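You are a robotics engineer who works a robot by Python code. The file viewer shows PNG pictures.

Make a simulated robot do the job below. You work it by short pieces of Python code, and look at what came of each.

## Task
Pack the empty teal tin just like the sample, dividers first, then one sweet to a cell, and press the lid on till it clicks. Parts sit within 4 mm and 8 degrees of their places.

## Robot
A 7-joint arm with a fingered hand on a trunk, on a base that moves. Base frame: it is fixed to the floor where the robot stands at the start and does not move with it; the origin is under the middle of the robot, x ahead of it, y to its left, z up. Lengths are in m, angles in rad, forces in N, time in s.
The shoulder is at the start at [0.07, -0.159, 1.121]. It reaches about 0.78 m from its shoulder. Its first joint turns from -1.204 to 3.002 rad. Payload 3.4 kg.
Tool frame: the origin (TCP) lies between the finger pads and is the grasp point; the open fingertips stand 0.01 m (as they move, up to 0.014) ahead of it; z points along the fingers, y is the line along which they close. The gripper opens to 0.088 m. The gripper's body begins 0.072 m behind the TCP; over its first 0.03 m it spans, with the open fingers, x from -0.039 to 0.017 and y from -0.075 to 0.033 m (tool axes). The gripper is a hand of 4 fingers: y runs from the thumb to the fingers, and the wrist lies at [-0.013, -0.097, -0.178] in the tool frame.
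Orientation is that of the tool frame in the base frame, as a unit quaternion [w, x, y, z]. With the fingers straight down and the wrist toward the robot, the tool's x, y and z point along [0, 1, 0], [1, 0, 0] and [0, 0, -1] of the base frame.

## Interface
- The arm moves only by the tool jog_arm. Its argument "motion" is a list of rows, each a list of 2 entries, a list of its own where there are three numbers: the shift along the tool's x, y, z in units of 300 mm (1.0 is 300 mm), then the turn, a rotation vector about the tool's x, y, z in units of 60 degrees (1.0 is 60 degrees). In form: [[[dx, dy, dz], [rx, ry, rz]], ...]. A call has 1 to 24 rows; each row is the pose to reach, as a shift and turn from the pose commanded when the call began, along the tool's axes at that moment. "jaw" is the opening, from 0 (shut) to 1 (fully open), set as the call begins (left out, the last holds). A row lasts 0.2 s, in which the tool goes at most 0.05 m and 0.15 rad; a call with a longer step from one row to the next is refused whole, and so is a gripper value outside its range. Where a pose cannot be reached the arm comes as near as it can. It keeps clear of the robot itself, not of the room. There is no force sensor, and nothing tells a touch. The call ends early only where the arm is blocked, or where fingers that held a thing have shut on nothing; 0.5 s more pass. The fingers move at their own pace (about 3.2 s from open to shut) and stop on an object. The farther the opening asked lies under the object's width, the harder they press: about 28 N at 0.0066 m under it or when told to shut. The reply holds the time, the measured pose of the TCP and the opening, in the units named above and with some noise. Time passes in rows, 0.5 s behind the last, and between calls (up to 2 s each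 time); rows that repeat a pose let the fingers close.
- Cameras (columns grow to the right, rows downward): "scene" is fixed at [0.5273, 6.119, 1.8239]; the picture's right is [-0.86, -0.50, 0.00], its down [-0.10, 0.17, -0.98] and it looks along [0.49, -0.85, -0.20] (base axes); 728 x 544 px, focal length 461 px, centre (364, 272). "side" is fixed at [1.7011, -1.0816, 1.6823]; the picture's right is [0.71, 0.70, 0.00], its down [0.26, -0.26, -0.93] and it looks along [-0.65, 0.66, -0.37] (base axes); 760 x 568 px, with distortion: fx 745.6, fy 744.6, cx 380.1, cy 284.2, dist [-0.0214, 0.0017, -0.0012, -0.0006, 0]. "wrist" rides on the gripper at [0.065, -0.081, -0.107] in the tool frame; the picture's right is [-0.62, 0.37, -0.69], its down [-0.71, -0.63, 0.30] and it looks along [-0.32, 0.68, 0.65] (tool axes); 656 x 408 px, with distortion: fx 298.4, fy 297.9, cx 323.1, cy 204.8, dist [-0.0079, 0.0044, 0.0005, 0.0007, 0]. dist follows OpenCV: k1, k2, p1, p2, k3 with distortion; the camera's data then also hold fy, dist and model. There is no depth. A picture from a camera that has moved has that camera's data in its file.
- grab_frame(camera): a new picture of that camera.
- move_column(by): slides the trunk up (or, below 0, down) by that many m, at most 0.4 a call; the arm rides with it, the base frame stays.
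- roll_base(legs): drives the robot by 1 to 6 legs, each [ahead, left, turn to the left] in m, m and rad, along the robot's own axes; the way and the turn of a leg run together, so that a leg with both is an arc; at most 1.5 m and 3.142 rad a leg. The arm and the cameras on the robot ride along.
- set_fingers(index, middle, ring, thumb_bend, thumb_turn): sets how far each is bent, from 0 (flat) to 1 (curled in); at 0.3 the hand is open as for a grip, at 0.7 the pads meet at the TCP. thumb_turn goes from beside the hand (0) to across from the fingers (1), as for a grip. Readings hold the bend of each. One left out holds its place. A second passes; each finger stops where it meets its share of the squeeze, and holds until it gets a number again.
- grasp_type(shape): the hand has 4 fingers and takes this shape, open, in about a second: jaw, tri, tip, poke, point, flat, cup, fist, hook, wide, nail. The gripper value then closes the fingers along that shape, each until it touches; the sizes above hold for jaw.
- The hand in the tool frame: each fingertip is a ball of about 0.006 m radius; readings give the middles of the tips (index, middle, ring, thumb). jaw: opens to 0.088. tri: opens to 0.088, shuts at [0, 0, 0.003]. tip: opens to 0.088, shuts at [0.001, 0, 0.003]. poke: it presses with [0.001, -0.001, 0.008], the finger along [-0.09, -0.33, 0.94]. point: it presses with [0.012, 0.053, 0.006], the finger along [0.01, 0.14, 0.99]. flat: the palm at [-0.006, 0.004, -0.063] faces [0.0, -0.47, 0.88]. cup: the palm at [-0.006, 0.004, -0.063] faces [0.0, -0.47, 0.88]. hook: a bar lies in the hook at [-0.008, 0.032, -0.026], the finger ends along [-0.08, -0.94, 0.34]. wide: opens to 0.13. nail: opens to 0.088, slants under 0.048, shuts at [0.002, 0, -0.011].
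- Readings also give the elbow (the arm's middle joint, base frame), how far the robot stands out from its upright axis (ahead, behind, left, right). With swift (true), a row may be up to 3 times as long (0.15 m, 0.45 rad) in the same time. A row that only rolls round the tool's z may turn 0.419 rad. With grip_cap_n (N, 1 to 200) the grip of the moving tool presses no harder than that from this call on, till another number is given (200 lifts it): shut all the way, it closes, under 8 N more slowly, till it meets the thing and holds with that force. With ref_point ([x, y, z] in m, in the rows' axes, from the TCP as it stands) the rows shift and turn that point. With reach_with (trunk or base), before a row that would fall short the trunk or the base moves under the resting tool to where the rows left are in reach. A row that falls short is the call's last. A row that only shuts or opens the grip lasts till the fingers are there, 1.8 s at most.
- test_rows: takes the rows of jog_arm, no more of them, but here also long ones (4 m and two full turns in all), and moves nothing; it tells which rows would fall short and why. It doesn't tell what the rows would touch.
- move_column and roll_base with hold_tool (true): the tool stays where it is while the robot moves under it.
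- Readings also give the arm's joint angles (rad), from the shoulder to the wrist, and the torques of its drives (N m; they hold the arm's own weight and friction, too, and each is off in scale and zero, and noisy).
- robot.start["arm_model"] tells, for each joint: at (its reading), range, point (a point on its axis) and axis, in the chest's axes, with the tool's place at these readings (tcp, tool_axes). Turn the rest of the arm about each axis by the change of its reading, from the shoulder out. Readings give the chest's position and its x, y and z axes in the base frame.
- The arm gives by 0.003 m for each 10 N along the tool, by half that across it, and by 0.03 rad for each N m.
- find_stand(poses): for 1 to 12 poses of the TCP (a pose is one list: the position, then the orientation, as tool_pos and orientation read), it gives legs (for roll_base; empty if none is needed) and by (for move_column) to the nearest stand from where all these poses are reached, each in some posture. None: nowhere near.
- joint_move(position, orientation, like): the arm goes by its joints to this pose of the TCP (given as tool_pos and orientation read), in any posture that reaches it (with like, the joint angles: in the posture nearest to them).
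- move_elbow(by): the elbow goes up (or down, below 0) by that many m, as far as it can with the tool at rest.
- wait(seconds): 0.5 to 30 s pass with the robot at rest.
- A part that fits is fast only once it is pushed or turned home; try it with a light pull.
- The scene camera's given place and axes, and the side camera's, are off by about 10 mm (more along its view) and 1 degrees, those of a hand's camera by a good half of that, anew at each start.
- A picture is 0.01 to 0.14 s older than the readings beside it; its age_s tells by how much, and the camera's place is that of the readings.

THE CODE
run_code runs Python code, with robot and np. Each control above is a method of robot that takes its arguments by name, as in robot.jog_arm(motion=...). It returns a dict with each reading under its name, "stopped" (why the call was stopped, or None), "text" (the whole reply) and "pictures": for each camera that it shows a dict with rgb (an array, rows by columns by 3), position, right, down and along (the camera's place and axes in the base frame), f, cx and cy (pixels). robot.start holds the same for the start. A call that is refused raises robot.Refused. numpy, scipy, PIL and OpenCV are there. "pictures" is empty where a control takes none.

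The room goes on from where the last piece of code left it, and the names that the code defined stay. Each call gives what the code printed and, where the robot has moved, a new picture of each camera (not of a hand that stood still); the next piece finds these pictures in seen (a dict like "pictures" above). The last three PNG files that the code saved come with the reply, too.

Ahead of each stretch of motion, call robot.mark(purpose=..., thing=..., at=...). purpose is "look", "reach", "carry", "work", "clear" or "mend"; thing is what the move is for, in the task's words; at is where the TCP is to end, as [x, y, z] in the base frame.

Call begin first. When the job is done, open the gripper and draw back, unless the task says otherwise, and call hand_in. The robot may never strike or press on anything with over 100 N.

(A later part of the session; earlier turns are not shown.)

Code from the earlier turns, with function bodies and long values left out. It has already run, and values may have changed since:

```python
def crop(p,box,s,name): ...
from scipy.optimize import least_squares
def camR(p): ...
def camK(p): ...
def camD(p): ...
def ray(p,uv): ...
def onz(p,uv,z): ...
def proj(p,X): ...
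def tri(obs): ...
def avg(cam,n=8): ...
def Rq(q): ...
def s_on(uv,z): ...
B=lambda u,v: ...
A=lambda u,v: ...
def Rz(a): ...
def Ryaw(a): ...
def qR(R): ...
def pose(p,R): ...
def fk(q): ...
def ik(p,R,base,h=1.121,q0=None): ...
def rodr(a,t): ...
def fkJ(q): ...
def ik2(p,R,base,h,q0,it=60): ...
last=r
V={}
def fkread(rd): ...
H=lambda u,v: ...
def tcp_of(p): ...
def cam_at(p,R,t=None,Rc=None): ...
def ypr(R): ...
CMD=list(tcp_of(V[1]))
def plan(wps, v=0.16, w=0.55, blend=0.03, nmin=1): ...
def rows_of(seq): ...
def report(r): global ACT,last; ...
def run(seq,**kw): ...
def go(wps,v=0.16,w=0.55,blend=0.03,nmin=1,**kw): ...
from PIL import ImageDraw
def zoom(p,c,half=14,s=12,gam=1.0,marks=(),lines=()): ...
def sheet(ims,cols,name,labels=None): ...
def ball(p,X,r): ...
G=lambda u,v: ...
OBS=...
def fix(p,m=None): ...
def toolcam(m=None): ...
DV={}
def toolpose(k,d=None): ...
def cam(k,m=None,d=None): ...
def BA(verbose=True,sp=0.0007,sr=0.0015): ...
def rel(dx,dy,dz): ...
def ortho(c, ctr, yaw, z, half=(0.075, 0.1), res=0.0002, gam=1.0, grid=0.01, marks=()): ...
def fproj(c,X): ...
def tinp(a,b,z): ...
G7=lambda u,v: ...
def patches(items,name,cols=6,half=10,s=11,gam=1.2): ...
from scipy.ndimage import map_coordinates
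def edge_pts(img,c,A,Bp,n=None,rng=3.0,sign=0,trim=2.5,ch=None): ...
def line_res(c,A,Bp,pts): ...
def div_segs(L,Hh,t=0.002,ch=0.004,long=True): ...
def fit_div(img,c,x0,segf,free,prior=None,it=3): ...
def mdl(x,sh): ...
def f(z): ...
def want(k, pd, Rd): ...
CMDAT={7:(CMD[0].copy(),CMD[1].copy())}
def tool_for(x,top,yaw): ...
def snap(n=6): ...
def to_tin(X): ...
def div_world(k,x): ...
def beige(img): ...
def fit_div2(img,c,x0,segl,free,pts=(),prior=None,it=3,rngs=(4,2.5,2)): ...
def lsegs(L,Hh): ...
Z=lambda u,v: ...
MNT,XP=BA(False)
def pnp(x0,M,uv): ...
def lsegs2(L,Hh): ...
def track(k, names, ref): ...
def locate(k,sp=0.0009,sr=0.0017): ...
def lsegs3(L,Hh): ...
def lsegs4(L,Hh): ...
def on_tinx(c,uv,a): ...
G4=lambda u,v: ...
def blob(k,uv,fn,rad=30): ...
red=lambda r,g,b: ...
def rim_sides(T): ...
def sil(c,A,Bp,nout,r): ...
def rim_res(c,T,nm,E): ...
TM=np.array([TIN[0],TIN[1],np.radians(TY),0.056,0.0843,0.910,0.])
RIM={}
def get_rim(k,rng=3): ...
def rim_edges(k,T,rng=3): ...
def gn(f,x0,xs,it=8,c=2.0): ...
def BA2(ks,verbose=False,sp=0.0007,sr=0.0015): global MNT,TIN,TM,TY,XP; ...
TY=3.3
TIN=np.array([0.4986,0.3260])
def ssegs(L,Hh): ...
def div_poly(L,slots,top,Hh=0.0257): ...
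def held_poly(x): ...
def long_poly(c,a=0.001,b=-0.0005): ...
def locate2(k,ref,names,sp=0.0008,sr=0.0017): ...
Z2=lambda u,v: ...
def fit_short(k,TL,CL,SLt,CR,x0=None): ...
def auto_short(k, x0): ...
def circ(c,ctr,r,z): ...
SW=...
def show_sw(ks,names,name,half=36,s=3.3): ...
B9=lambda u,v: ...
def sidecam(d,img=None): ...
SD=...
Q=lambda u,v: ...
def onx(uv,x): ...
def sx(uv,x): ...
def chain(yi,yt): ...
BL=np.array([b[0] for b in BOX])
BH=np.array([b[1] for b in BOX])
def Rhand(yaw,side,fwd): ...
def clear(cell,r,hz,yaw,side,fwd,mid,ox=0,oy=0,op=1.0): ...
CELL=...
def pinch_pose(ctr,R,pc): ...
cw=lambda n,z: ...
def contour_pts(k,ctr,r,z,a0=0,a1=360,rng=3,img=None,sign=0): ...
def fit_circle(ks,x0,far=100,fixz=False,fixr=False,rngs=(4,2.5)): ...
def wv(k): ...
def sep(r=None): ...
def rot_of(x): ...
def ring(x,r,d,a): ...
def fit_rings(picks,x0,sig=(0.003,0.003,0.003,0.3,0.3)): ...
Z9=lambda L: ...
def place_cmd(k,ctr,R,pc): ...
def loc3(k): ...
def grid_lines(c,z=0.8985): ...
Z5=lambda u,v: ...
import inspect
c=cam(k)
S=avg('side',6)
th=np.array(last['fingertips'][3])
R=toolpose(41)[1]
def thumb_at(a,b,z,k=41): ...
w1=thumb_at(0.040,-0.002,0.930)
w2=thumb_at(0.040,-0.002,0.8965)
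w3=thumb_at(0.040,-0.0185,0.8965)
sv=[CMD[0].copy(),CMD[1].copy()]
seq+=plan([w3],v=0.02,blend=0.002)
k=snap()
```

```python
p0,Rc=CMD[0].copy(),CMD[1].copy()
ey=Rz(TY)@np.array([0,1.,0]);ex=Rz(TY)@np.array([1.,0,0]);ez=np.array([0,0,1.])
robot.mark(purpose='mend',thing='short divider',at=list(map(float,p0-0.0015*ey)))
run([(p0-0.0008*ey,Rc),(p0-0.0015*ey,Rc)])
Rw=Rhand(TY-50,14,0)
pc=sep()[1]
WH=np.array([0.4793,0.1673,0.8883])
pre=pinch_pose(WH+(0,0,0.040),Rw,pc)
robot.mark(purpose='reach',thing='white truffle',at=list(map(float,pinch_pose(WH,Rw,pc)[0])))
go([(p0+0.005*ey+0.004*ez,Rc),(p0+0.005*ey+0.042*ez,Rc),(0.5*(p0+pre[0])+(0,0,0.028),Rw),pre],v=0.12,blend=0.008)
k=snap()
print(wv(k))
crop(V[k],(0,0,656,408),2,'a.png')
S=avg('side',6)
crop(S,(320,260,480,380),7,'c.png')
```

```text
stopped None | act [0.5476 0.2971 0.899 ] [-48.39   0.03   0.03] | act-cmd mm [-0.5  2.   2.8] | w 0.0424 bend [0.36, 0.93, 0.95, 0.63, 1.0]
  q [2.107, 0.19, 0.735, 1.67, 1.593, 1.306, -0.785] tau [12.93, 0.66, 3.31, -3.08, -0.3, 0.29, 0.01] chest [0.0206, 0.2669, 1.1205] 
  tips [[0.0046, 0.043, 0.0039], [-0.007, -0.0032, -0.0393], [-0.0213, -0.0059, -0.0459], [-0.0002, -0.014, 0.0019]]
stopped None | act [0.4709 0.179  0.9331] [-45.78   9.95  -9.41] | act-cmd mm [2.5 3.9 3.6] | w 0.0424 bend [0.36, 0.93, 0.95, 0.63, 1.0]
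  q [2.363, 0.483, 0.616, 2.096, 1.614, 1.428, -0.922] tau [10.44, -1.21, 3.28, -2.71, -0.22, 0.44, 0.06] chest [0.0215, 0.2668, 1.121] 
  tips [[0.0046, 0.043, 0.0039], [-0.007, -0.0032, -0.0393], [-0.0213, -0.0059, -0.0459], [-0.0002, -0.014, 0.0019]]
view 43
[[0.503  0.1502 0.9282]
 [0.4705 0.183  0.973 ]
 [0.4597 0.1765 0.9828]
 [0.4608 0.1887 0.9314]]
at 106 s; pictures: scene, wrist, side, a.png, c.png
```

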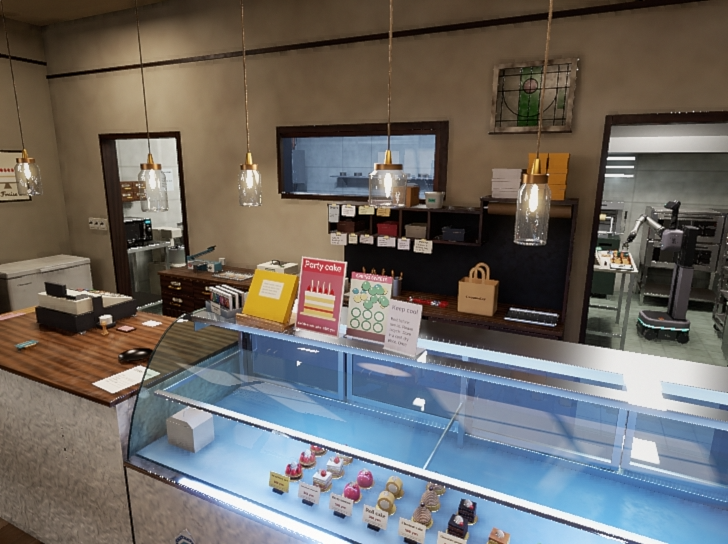

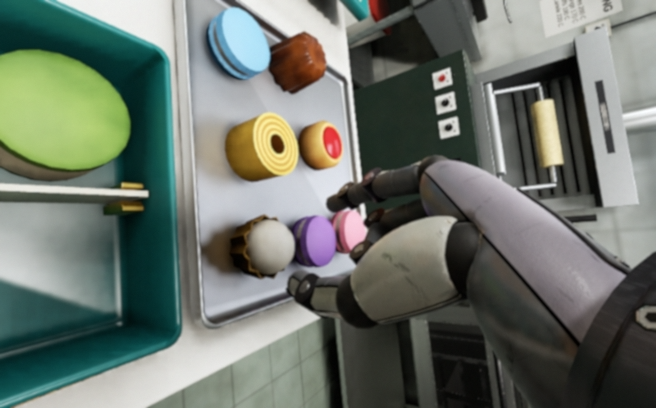

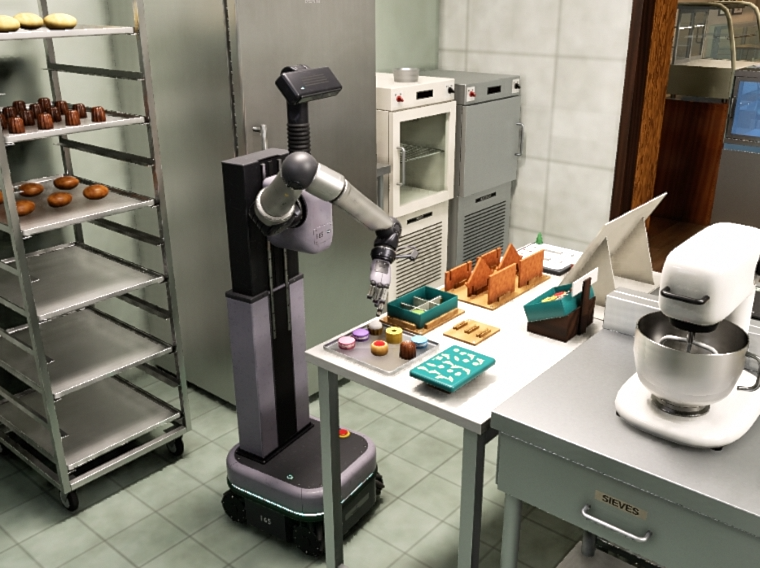

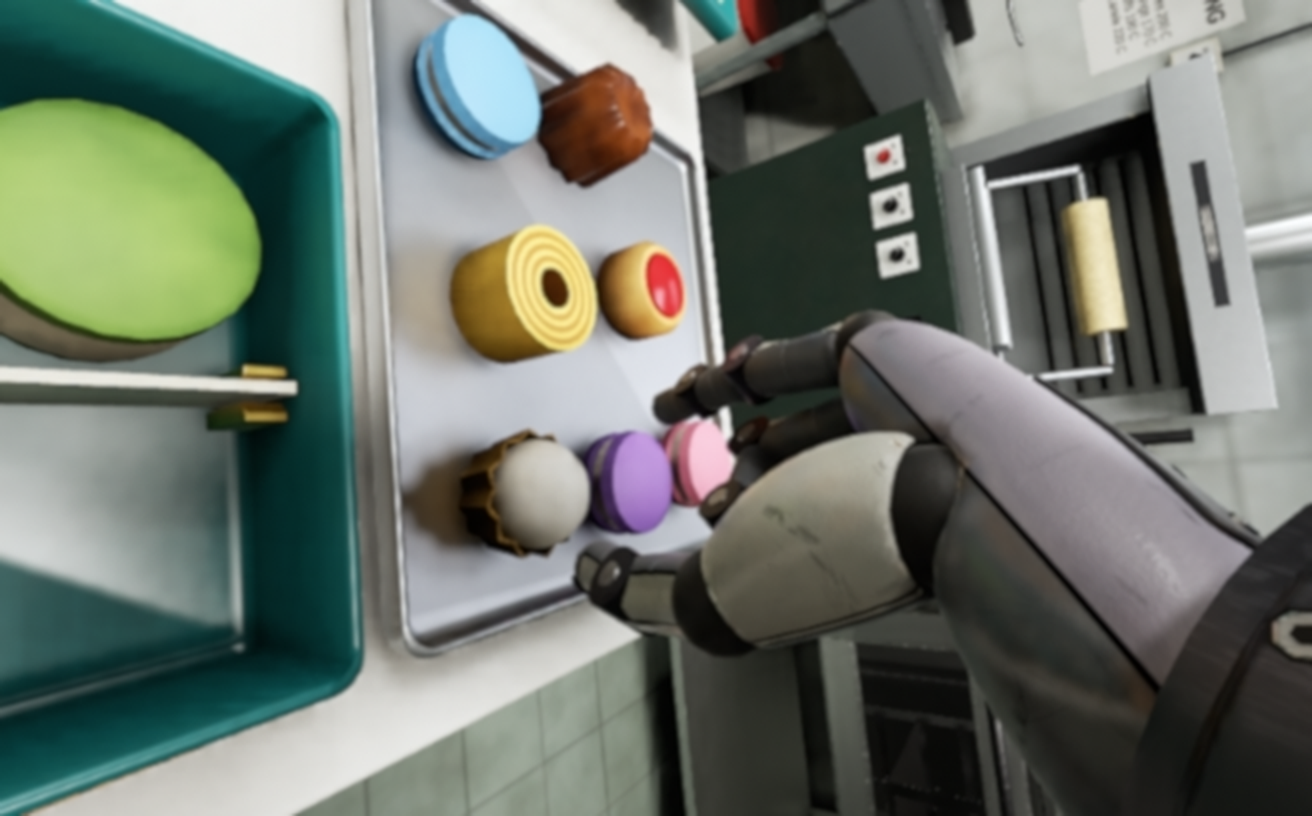

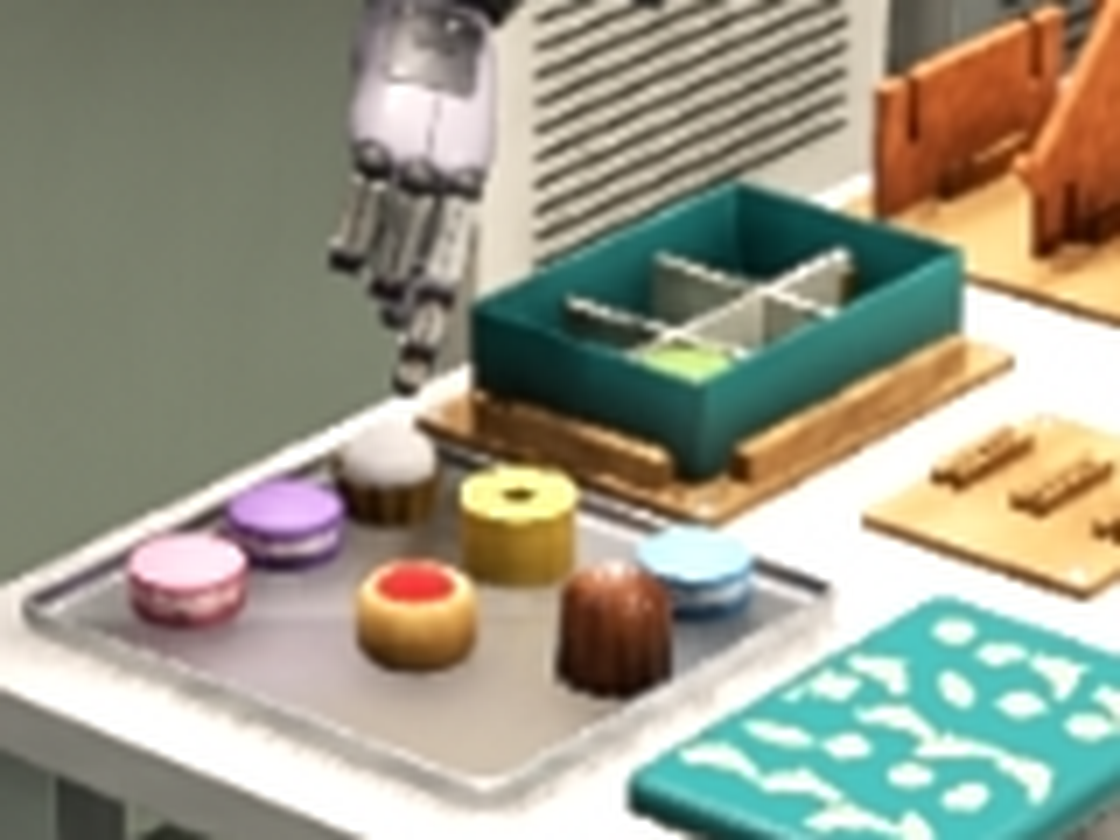

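```python
k=43
print(cam(k)['position'])
print({n:XP[n].round(4) for n in XP}); print(SW)
c=cam(k)
def tin_lines(c,z=0.9125,h=(0.058,0.0857)):
    P=[(h[0],h[1]),(h[0],-h[1]),(-h[0],-h[1]),(-h[0],h[1]),(h[0],h[1])];out=[]
    for a,b in zip(P[:-1],P[1:]):
        W=np.linspace(tinp(*a,z),tinp(*b,z),40);W=W[(W-c['position'])@c['along']>0.03]
        if len(W)>1: out.append(fproj(c,W))
    return out
def sph(c,X,r):
    d=X-c['position'];L=np.linalg.norm(d);d/=L;a=np.cross(d,(0,0,1));a/=np.linalg.norm(a);b=np.cross(d,a);t=np.linspace(0,2*np.pi,50)
    return fproj(c,X-d*r*r/L+r*np.sqrt(1-r*r/L/L)*(np.cos(t)[:,None]*a+np.sin(t)[:,None]*b))
zoom(V[k],(190,200),(190,200),3,lines=tin_lines(c)+[sph(c,WH,0.0165)]).save('a.png')
```

```text
[0.4792 0.3007 1.0253]
{'rackNR': array([0.6118, 0.2726, 0.8675]), 'rackNL': array([0.6049, 0.3911, 0.8671]), 'rackS': array([0.6126, 0.3846, 0.8705]), 'longR': array([0.6977, 0.2553, 0.8953]), 'longL': array([0.6893, 0.4184, 0.8954]), 'slotL': array([0.6908, 0.3652, 0.8954]), 'slotR': array([0.6941, 0.3098, 0.8953]), 's1R': array([0.6245, 0.2796, 0.8955]), 's2R': array([0.6601, 0.2814, 0.8955]), 's1L': array([0.6189, 0.3863, 0.8953]), 's2L': array([0.655 , 0.3884, 0.8954]), 'gC': array([0.614 , 0.4882, 0.8681]), 'gS': array([0.6037, 0.4967, 0.8699]), 'sB': array([0.7551, 0.441 , 0.8625]), 'sW': array([0.7717, 0.4661, 0.9274]), 'sG': array([0.8217, 0.4701, 0.9528]), 'sFR': array([0.8406, 0.4431, 0.9764]), 'baum': array([0.5452, 0.1603, 0.8929]), 'gLn': array([0.4897, 0.404 , 0.8926]), 'gLf': array([0.4995, 0.4048, 0.8925]), 'gRn': array([0.4983, 0.2479, 0.8922]), 'gRf': array([0.5081, 0.2479, 0.8924]), 'jam': array([0.5653, 0.0865, 0.8889]), 'bS1': array([0.5679, 0.2365, 0.8699]), 'bS2': array([0.5572, 0.4223, 0.8699]), '_pink': array([0.4864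, 0.0517, 0.8846]), '_green': array([0.6216, 0.0438, 0.8913]), '_white': array([0.4793, 0.1673, 0.8883]), '_blue': array([0.6146, 0.1773, 0.8834]), '_purple': array([0.4805, 0.1062, 0.8838]), '_canele': array([0.63  , 0.1189, 0.8985]), 'blue': array([0.6146, 0.1773, 0.8834]), 'xL': array([0.4971, 0.3537, 0.8985]), 'xR': array([0.5002, 0.2981, 0.8985])}
{'pink': (array([0.4864, 0.0517, 0.8846]), 0.0195, np.float64(0.8845850594478744)), 'green': (array([0.6216, 0.0438, 0.8913]), 0.019, np.float64(0.891257172559426)), 'white': (array([0.4793, 0.1673, 0.8883]), 0.018, 0.882), 'canele': (array([0.63  , 0.1189, 0.8985]), 0.019, 0.895), 'jam': (array([0.5653, 0.0865, 0.8889]), 0.0195, 0.885), 'baum': (array([0.5452, 0.1603, 0.8929]), 0.02, np.float64(0.8928550345527169))}
at 106 s; pictures: a.png
```

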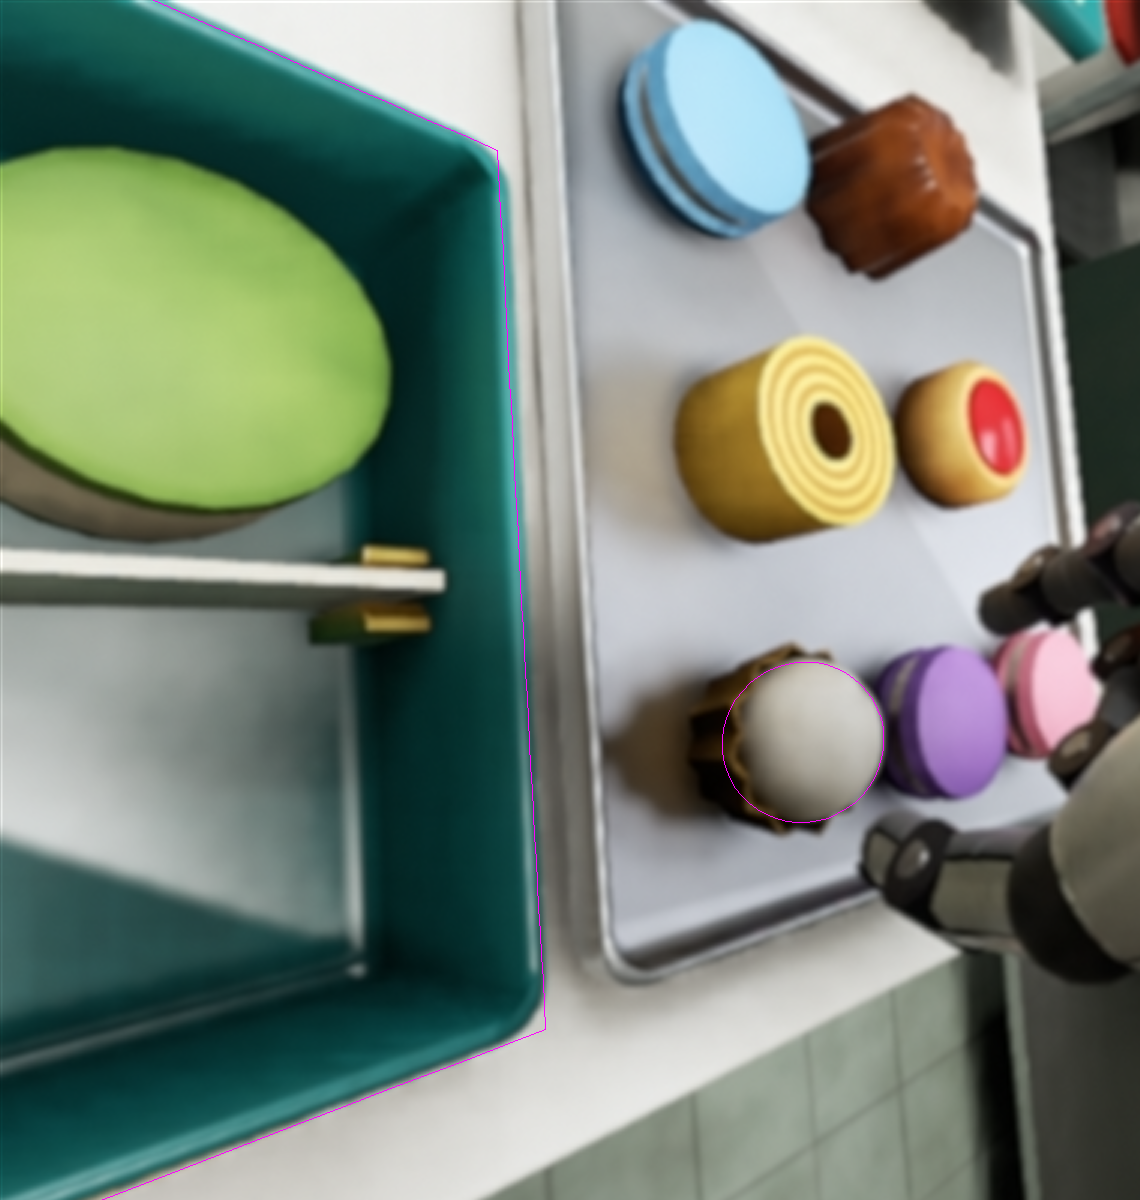

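```python
k=43
OBS['baum'][k]=np.array([831,430])/3;OBS['jam'][k]=np.array([996,427])/3
def loc4(k):
    get_rim(k,4);ns=[n for n in OBS if k in OBS[n] and n in XP]
    def f(d):
        c=cam(k,None,d);return np.concatenate([d[:3]/0.0008,d[3:]/0.0017]+[(fproj(c,XP[n])-OBS[n][k])/0.5 for n in ns]+[rim_res(c,TM,nm,E)/0.3/np.sqrt(len(E)/4) for nm,E in RIM[k].items()])
    DV[k],sd,r=gn(f,DV.get(k,np.zeros(6)),np.full(6,1e-3));print('DV',(DV[k]*1e3).round(1),'true-cmd',((toolpose(k)[0]-CMDAT[k][0])*1e3).round(1),{n:len(E) for n,E in RIM[k].items()},r[6:6+2*len(ns)].round(1))
loc4(k)
for ks in ([43],[41],[41,43]):
    x,e=fit_circle(ks,np.r_[tinp(0.027,-0.058,0.897),0.0205],far=180,fixr=len(ks)==1,rngs=(8,4,2.5));print(ks,to_tin(x[:3])*1e3,x[3],e)
c=cam(k)
zoom(V[k],(190,200),(190,200),3,lines=tin_lines(c)+[sph(c,WH,0.0165),circ(c,x,x[3],x[2]),circ(c,WH,0.019,0.884),circ(c,WH,0.015,0.867)]+grid_lines(c)[:1]).save('a.png')
zoom(V[k],proj(c,WH),45,10,0.7,lines=[sph(c,WH,0.0165),circ(c,WH,0.019,0.884),circ(c,WH,0.015,0.867)]).save('b.png')
```

```text
DV [-0.4  0.7  0.2 -0.2  3.2  1.4] true-cmd [2.2 4.6 3.8] {'far': 34, 'near': 59, 'right': 122} [1.3 5.4 0.2 4.2]
[43] [ 28.3609 -55.9629 897.7257] 0.02050488408168822 0.22
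[41] [ 26.8928 -58.1817 897.0192] 0.020500159388185998 0.43
[41, 43] [ 26.9609 -55.0268 901.1687] 0.019944399379939578 0.44
at 106 s; pictures: a.png, b.png
```

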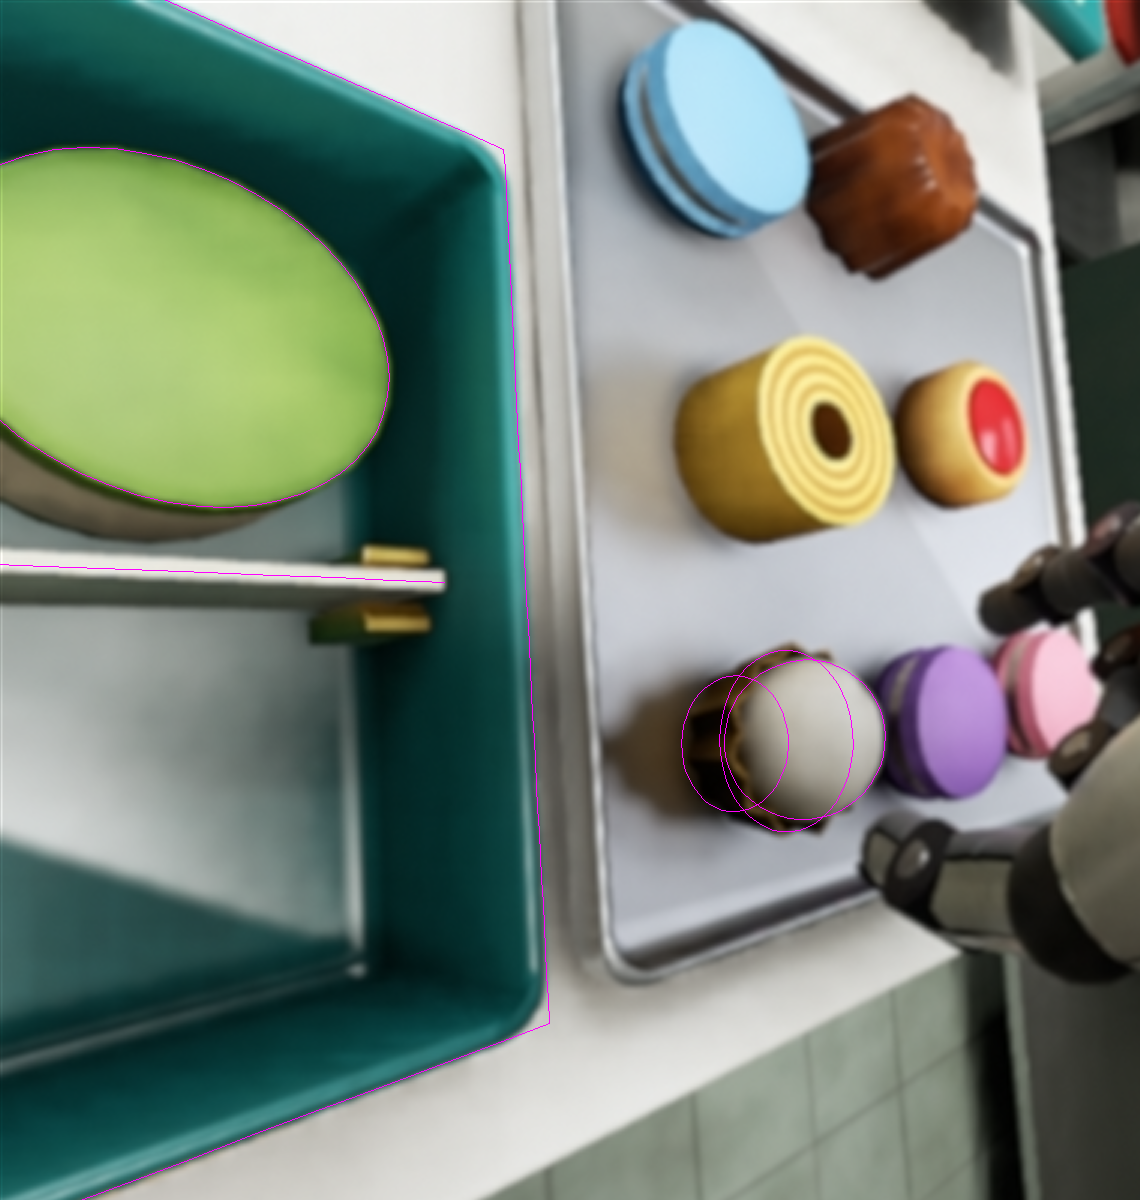

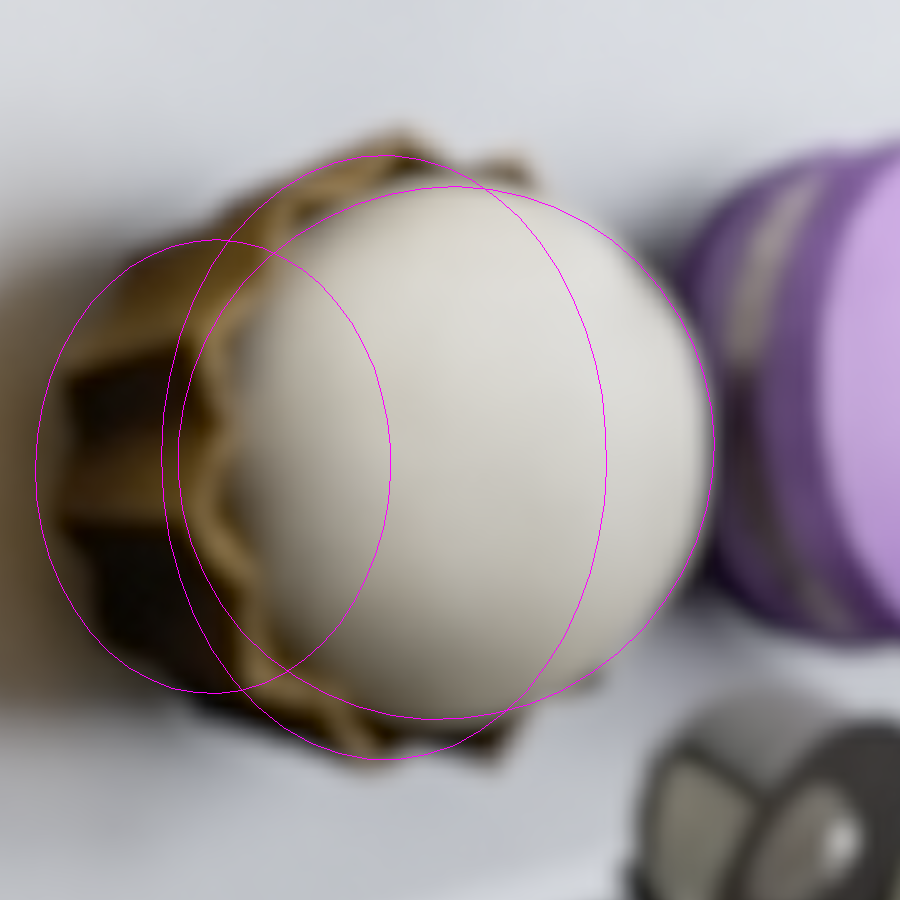

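```python
cs=sidecam(SD,S)
ims=[]
W2=np.array([0.4793,0.1662,0.8870])
for kk in sorted(V):
    c=cam(kk);u=proj(c,W2)
    if (W2-c['position'])@c['along']>0 and 20<u[0]<636 and 20<u[1]<388 and kk>=29:
        L=np.linalg.norm(W2-c['position']);h=0.032/L*300*1.15
        im=zoom(V[kk],u,h,200/h,0.7,lines=[sph(c,W2,0.0167),circ(c,W2,0.0195,0.886),circ(c,W2,0.015,0.8665)]).resize((400,400));ImageDraw.Draw(im).text((3,3),str(kk),fill=(255,0,0));ims.append(im)
u=proj(cs,W2);ims.append(zoom(cs,u,14,200/14,0.7,lines=[sph(cs,W2,0.0167),circ(cs,W2,0.0195,0.886),circ(cs,W2,0.015,0.8665)]).resize((400,400)))
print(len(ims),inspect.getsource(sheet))
sheet(ims,4,'a.png') if len(inspect.signature(sheet).parameters)>2 else sheet(ims,4).save('a.png')
for hz in (17,20,23,26):
    for mid in (10,14):
        print(hz,mid,[np.round(clear(CELL['white'],19,hz,-45,s_,0,mid),1) for s_ in (8,14,20)])
```

```text
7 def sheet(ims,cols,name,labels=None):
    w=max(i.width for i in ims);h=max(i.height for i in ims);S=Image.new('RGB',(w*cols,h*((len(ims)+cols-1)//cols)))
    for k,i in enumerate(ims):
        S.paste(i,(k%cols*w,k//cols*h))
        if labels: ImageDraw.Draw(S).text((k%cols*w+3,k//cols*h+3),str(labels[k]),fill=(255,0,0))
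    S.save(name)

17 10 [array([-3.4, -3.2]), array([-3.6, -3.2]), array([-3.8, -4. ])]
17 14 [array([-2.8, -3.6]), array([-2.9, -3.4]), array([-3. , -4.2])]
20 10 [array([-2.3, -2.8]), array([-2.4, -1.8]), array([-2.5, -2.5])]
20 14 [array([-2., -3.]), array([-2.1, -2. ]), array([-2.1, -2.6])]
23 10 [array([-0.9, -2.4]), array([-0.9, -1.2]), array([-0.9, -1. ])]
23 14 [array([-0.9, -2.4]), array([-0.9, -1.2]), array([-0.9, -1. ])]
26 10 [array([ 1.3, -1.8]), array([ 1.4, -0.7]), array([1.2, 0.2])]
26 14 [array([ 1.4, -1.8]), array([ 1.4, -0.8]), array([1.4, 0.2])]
at 106 s; pictures: a.png
```

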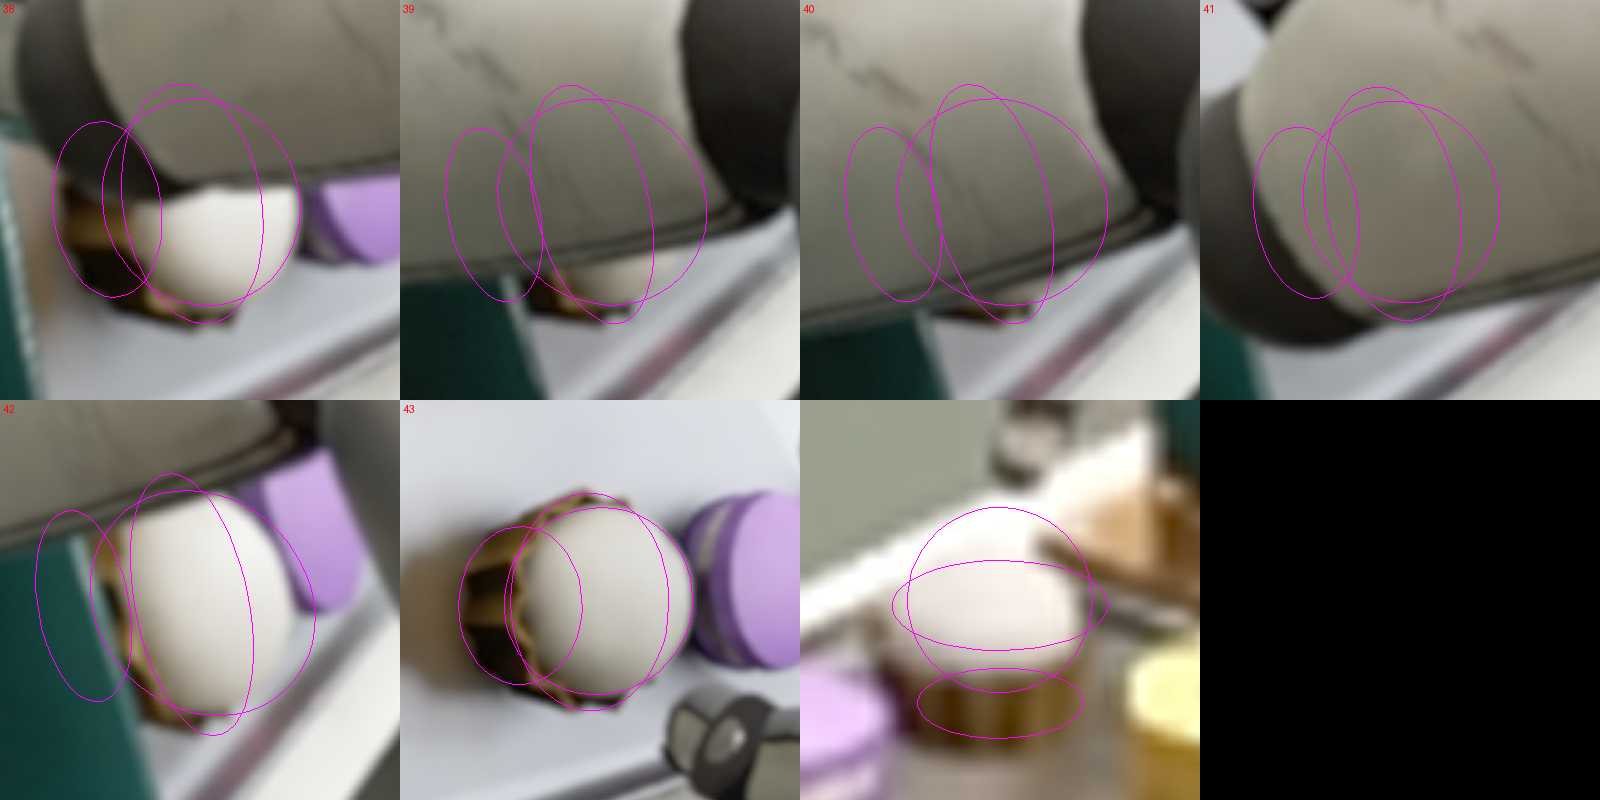

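```python
def overlay(X,fn,ks,name,side=True,half=0.032,gam=0.7):
    ims=[]
    for kk in ks:
        c=cam(kk);u=proj(c,X)
        if (X-c['position'])@c['along']>0 and 0<u[0]<656 and 0<u[1]<408:
            L=(X-c['position'])@c['along'];h=half/L*300*1.1
            im=zoom(V[kk],u,h,200/h,gam,lines=fn(c)).resize((400,400));ImageDraw.Draw(im).text((3,3),str(kk),fill=(255,0,0));ims.append(im)
    if side:
        u=proj(cs,X);h=half/0.032*14;ims.append(zoom(cs,u,h,200/h,1.3,lines=fn(cs)).resize((400,400)))
    sheet(ims,4,name)
W2=np.array([0.4795,0.1632,0.8838])
overlay(W2,lambda c:[sph(c,W2,0.0172),circ(c,W2,0.020,0.883),circ(c,W2,0.015,0.8645)],[38,42,43]+[kk for kk in V if kk<29][:0],'a.png')
B=XP['baum']
overlay(B-(0,0,0.01),lambda c:[circ(c,B,0.020,B[2]),circ(c,B,0.005,B[2]),circ(c,B,0.02,0.8645)],[1,29,30,33,34,35,38,43],'b.png')
print(to_tin(tri([cam(43),cam(38)],[OBS['baum'][43],OBS['baum'][38]])[0]) if 38 in OBS['baum'] else OBS['baum'].keys())
```

```text
dict_keys([1, 2, 7, 8, 9, 10, 11, 12, 16, 17, 18, 19, 20, 21, 24, 25, 26, 27, 28, 43])
at 106 s; pictures: a.png, b.png
```

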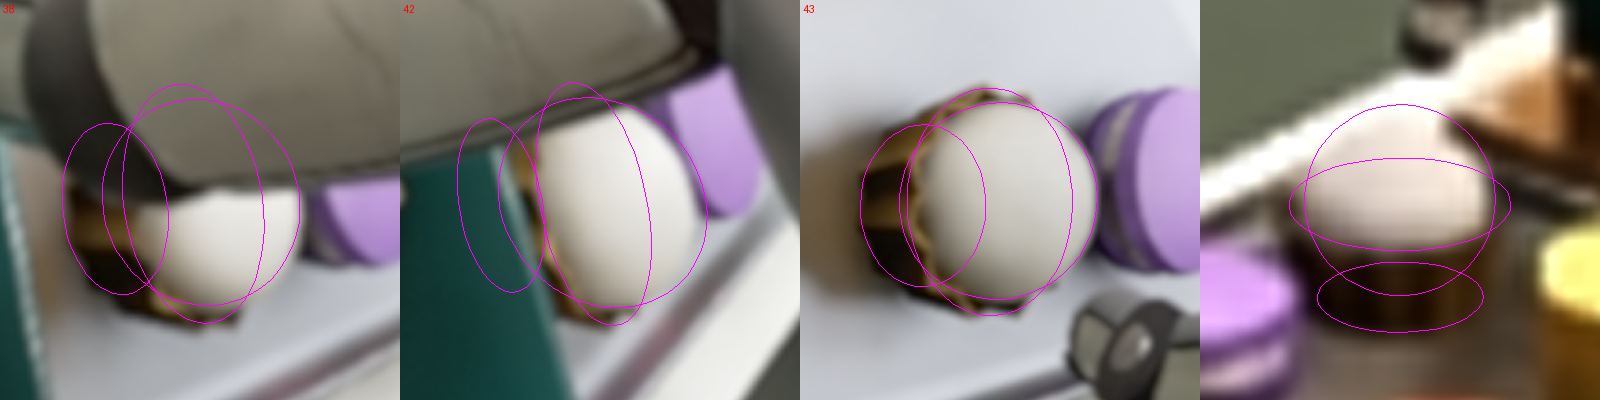

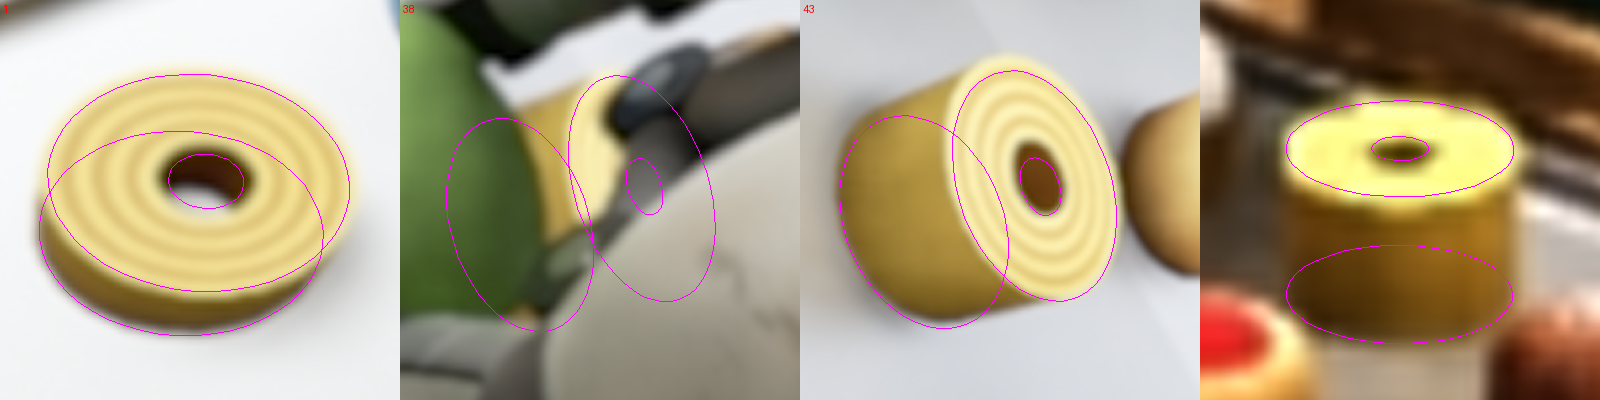

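```python
WH=np.array([0.4792,0.1632,0.8835]);XP['_white']=WH
Rw=Rhand(TY-50,14,0)
pc=sep()[1]
g=place_cmd(43,np.r_[WH[:2],0.8815],Rw,pc)
print(g[0]-CMD[0])
robot.mark(purpose='reach',thing='white truffle',at=list(map(float,g[0])))
go([(g[0]+(0,0,0.028),g[1]),g],v=0.06,blend=0.008)
k=snap()
print(wv(k), wv(k)[[0,3]].mean(0))
S=avg('side',6);cs=sidecam(SD,S)
c=cam(k)
zoom(V[k],proj(c,WH),(90,75),7,0.7,lines=[sph(c,WH,0.0172),circ(c,WH,0.020,0.883),circ(c,WH,0.015,0.8645),sph(c,wv(k)[0],0.006),sph(c,wv(k)[3],0.006)]).save('a.png')
crop(S,(340,290,420,360),12,'c.png')
```

```text
[-0.0023 -0.0069 -0.0485]
stopped None | act [0.4644 0.169  0.8851] [-45.88  10.47 -10.15] | act-cmd mm [-1.6  0.8  4.1] | w 0.0424 bend [0.36, 0.93, 0.95, 0.63, 1.0]
  q [2.248, 0.452, 0.562, 2.094, 1.52, 1.363, -0.826] tau [10.72, -1.59, 3.33, -2.73, -0.1, 0.46, -0.02] chest [0.0216, 0.2669, 1.121] 
  tips [[0.0046, 0.043, 0.0039], [-0.007, -0.0032, -0.0393], [-0.0213, -0.0059, -0.0459], [-0.0002, -0.014, 0.0019]]
view 44
[[0.4964 0.14   0.8803]
 [0.4644 0.1735 0.9249]
 [0.4537 0.1671 0.9349]
 [0.4544 0.1787 0.8833]] [0.4754 0.1594 0.8818]
at 108 s; pictures: scene, wrist, side, a.png, c.png
```

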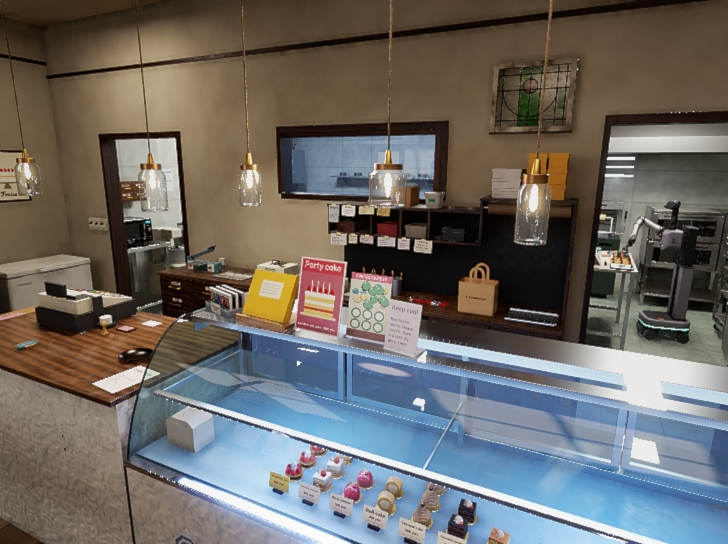

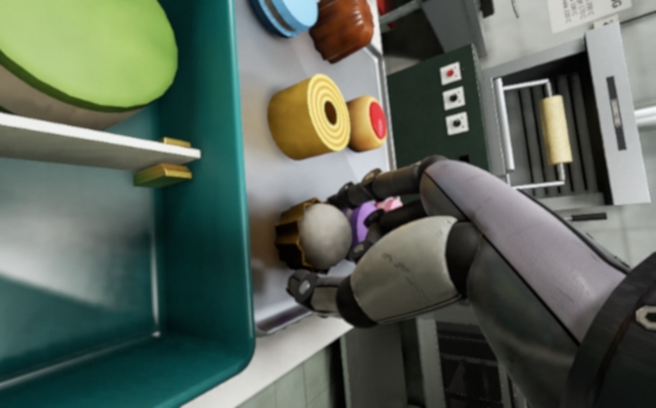

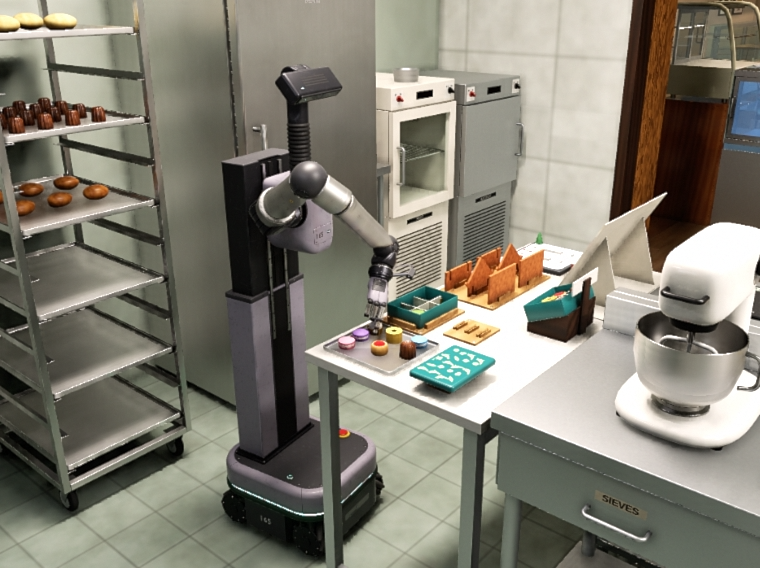

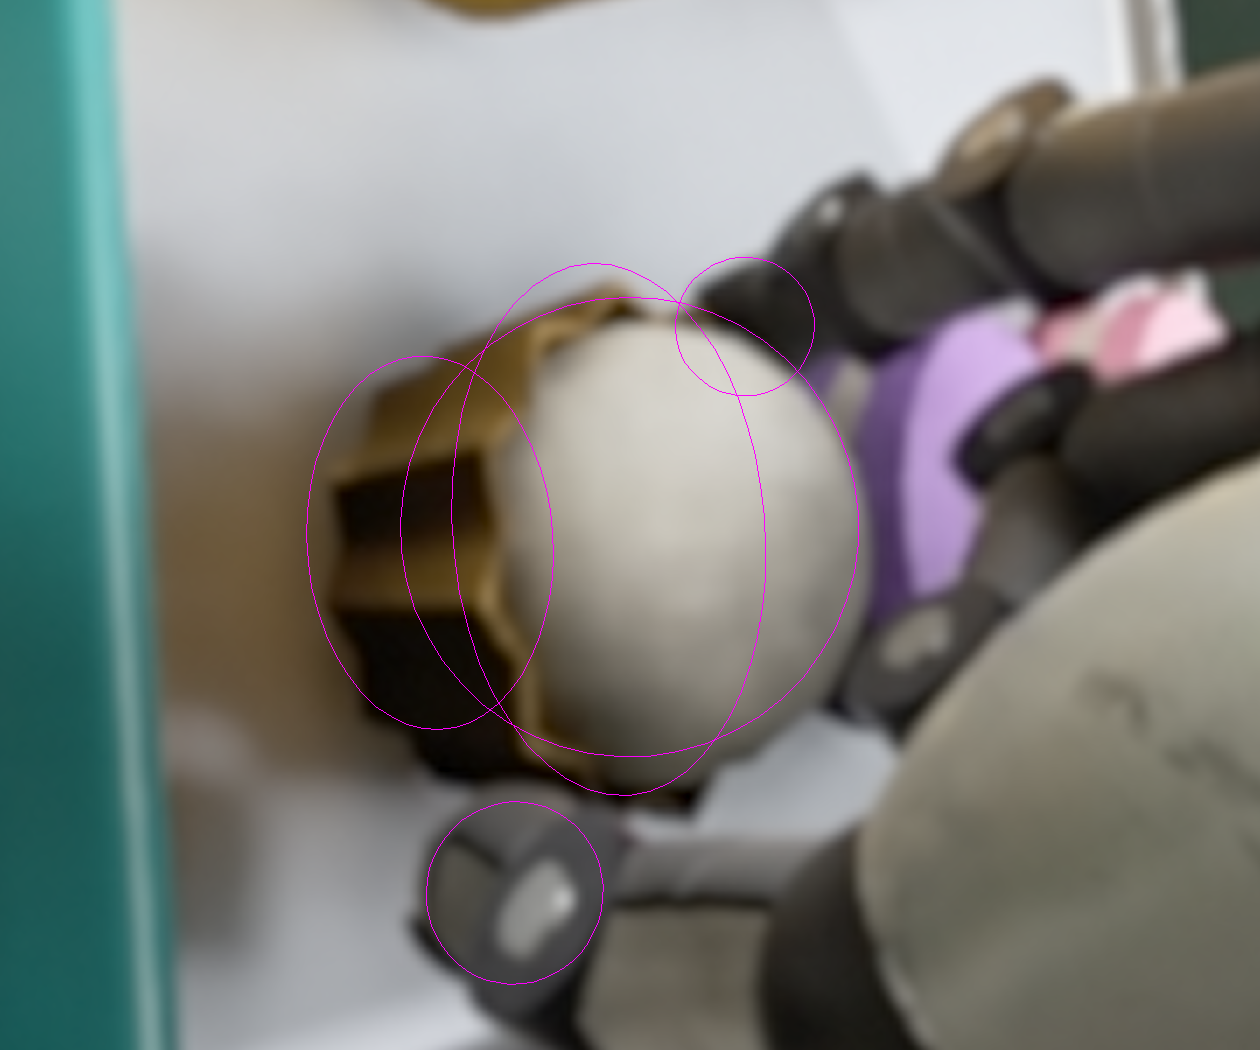

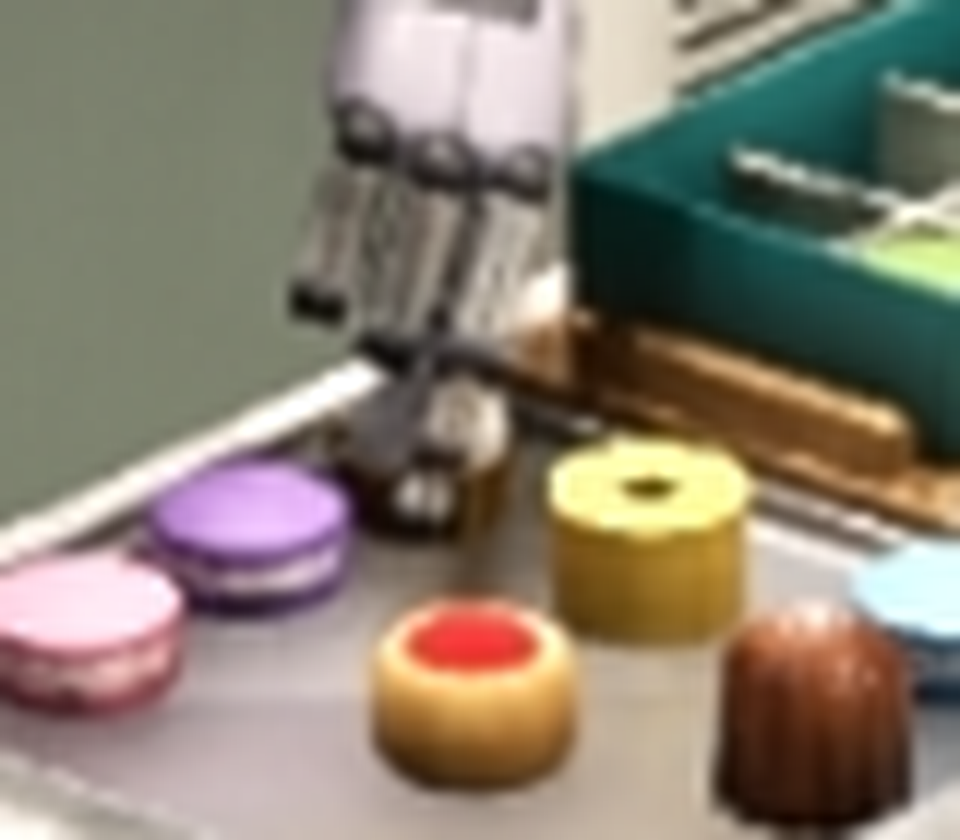

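```python
k=44
def blob(k,u0,fn,half=8):
    img=V[k]['rgbf'];x0,y0=np.round(u0).astype(int);P=img[y0-half:y0+half+1,x0-half:x0+half+1];m=fn(P)
    from scipy.ndimage import label
    L,n=label(m);yy,xx=np.mgrid[-half:half+1,-half:half+1]
    i=min(range(1,n+1),key=lambda i:np.hypot(xx[L==i],yy[L==i]).min());return np.array([x0+xx[L==i].mean(),y0+yy[L==i].mean()])
hole=lambda P:P[...,1]<0.5*(np.percentile(P[...,1],85)+P[...,1].min())
red=lambda P:P[...,1]<0.5*P[...,0]
for kk in (43,44):
    OBS['baum'][kk]=blob(kk,proj(cam(kk),XP['baum']),hole,16);OBS['jam'][kk]=blob(kk,proj(cam(kk),XP['jam']),red,22)
    print(OBS['baum'][kk],proj(cam(kk),XP['baum']),OBS['jam'][kk],proj(cam(kk),XP['jam']))
loc4(44)
def ball_fit(k,X,r,a0,a1,rng=5):
    c=cam(k);C=sph(c,X,r);u=proj(c,X);img=c['rgbf'];E=[]
    for p in C[:-1]:
        nr=(p-u)/np.linalg.norm(p-u);a=np.degrees(np.arctan2(nr[1],nr[0]))
        if not a0<a<a1: continue
        o=np.arange(-rng-1,rng+1.01,0.1);q=p+o[:,None]*nr;pr=np.stack([map_coordinates(img[...,j],[q[:,1],q[:,0]],order=1) for j in range(3)],1);m=np.linalg.norm(pr[20:]-pr[:-20],axis=1);i=np.argmax(m);E.append(p+nr*o[10+i])
    D=np.array([ray(c,e) for e in E]);D/=np.linalg.norm(D,axis=1,keepdims=True)
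    s=least_squares(lambda Y:(np.linalg.norm(np.cross(Y-c['position'],D),axis=1)-r)/3e-4,X,loss='cauchy',x_scale=1e-3);return s.x,np.array(E)
for kk in (43,44):
    Y,E=ball_fit(kk,WH,0.0172,-85,80);c=cam(kk);print(kk,Y,onz(c,proj(c,Y)[None],0.8835))
print(wv(44),wv(44)[[0,3]].mean(0))
Y=onz(c,proj(c,Y)[None],0.8835)[0]
zoom(V[k],proj(c,WH),(90,75),7,0.7,marks=E,lines=[sph(c,Y,0.0172),circ(c,Y,0.020,0.884),circ(c,Y,0.015,0.8645),sph(c,wv(k)[0],0.006),sph(c,wv(k)[3],0.006)]).save('a.png')
zoom(V[k],(190,200),(190,200),3,lines=tin_lines(c)+grid_lines(c)[:1]).save('b.png')
zoom(cs,proj(cs,WH),20,20,0.8,lines=[sph(cs,Y,0.0172),circ(cs,Y,0.020,0.884),sph(cs,wv(k)[0],0.006)]).save('c.png')
```

```text
[276.8324 143.6054] [277.6324 146.0194] [332.0937 141.2645] [332.1059 144.4142]
[330.265 112.49 ] [327.7317 109.8394] [377.3228 119.3598] [375.3682 118.1144]
DV [ 1.2  1.  -0.8  0.3  0.4  0. ] true-cmd [-0.4  1.8  3.3] {} [-0.2 -0.9 -0.4  0.6]
43 [0.4792 0.1666 0.8862] [[0.4792 0.1639 0.8835]]
44 [0.4783 0.167  0.8849] [[0.4783 0.1651 0.8835]]
[[0.4976 0.141  0.8794]
 [0.4656 0.1745 0.9241]
 [0.4549 0.1681 0.9341]
 [0.4555 0.1797 0.8825]] [0.4766 0.1604 0.8809]
at 108 s; pictures: a.png, b.png, c.png
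```

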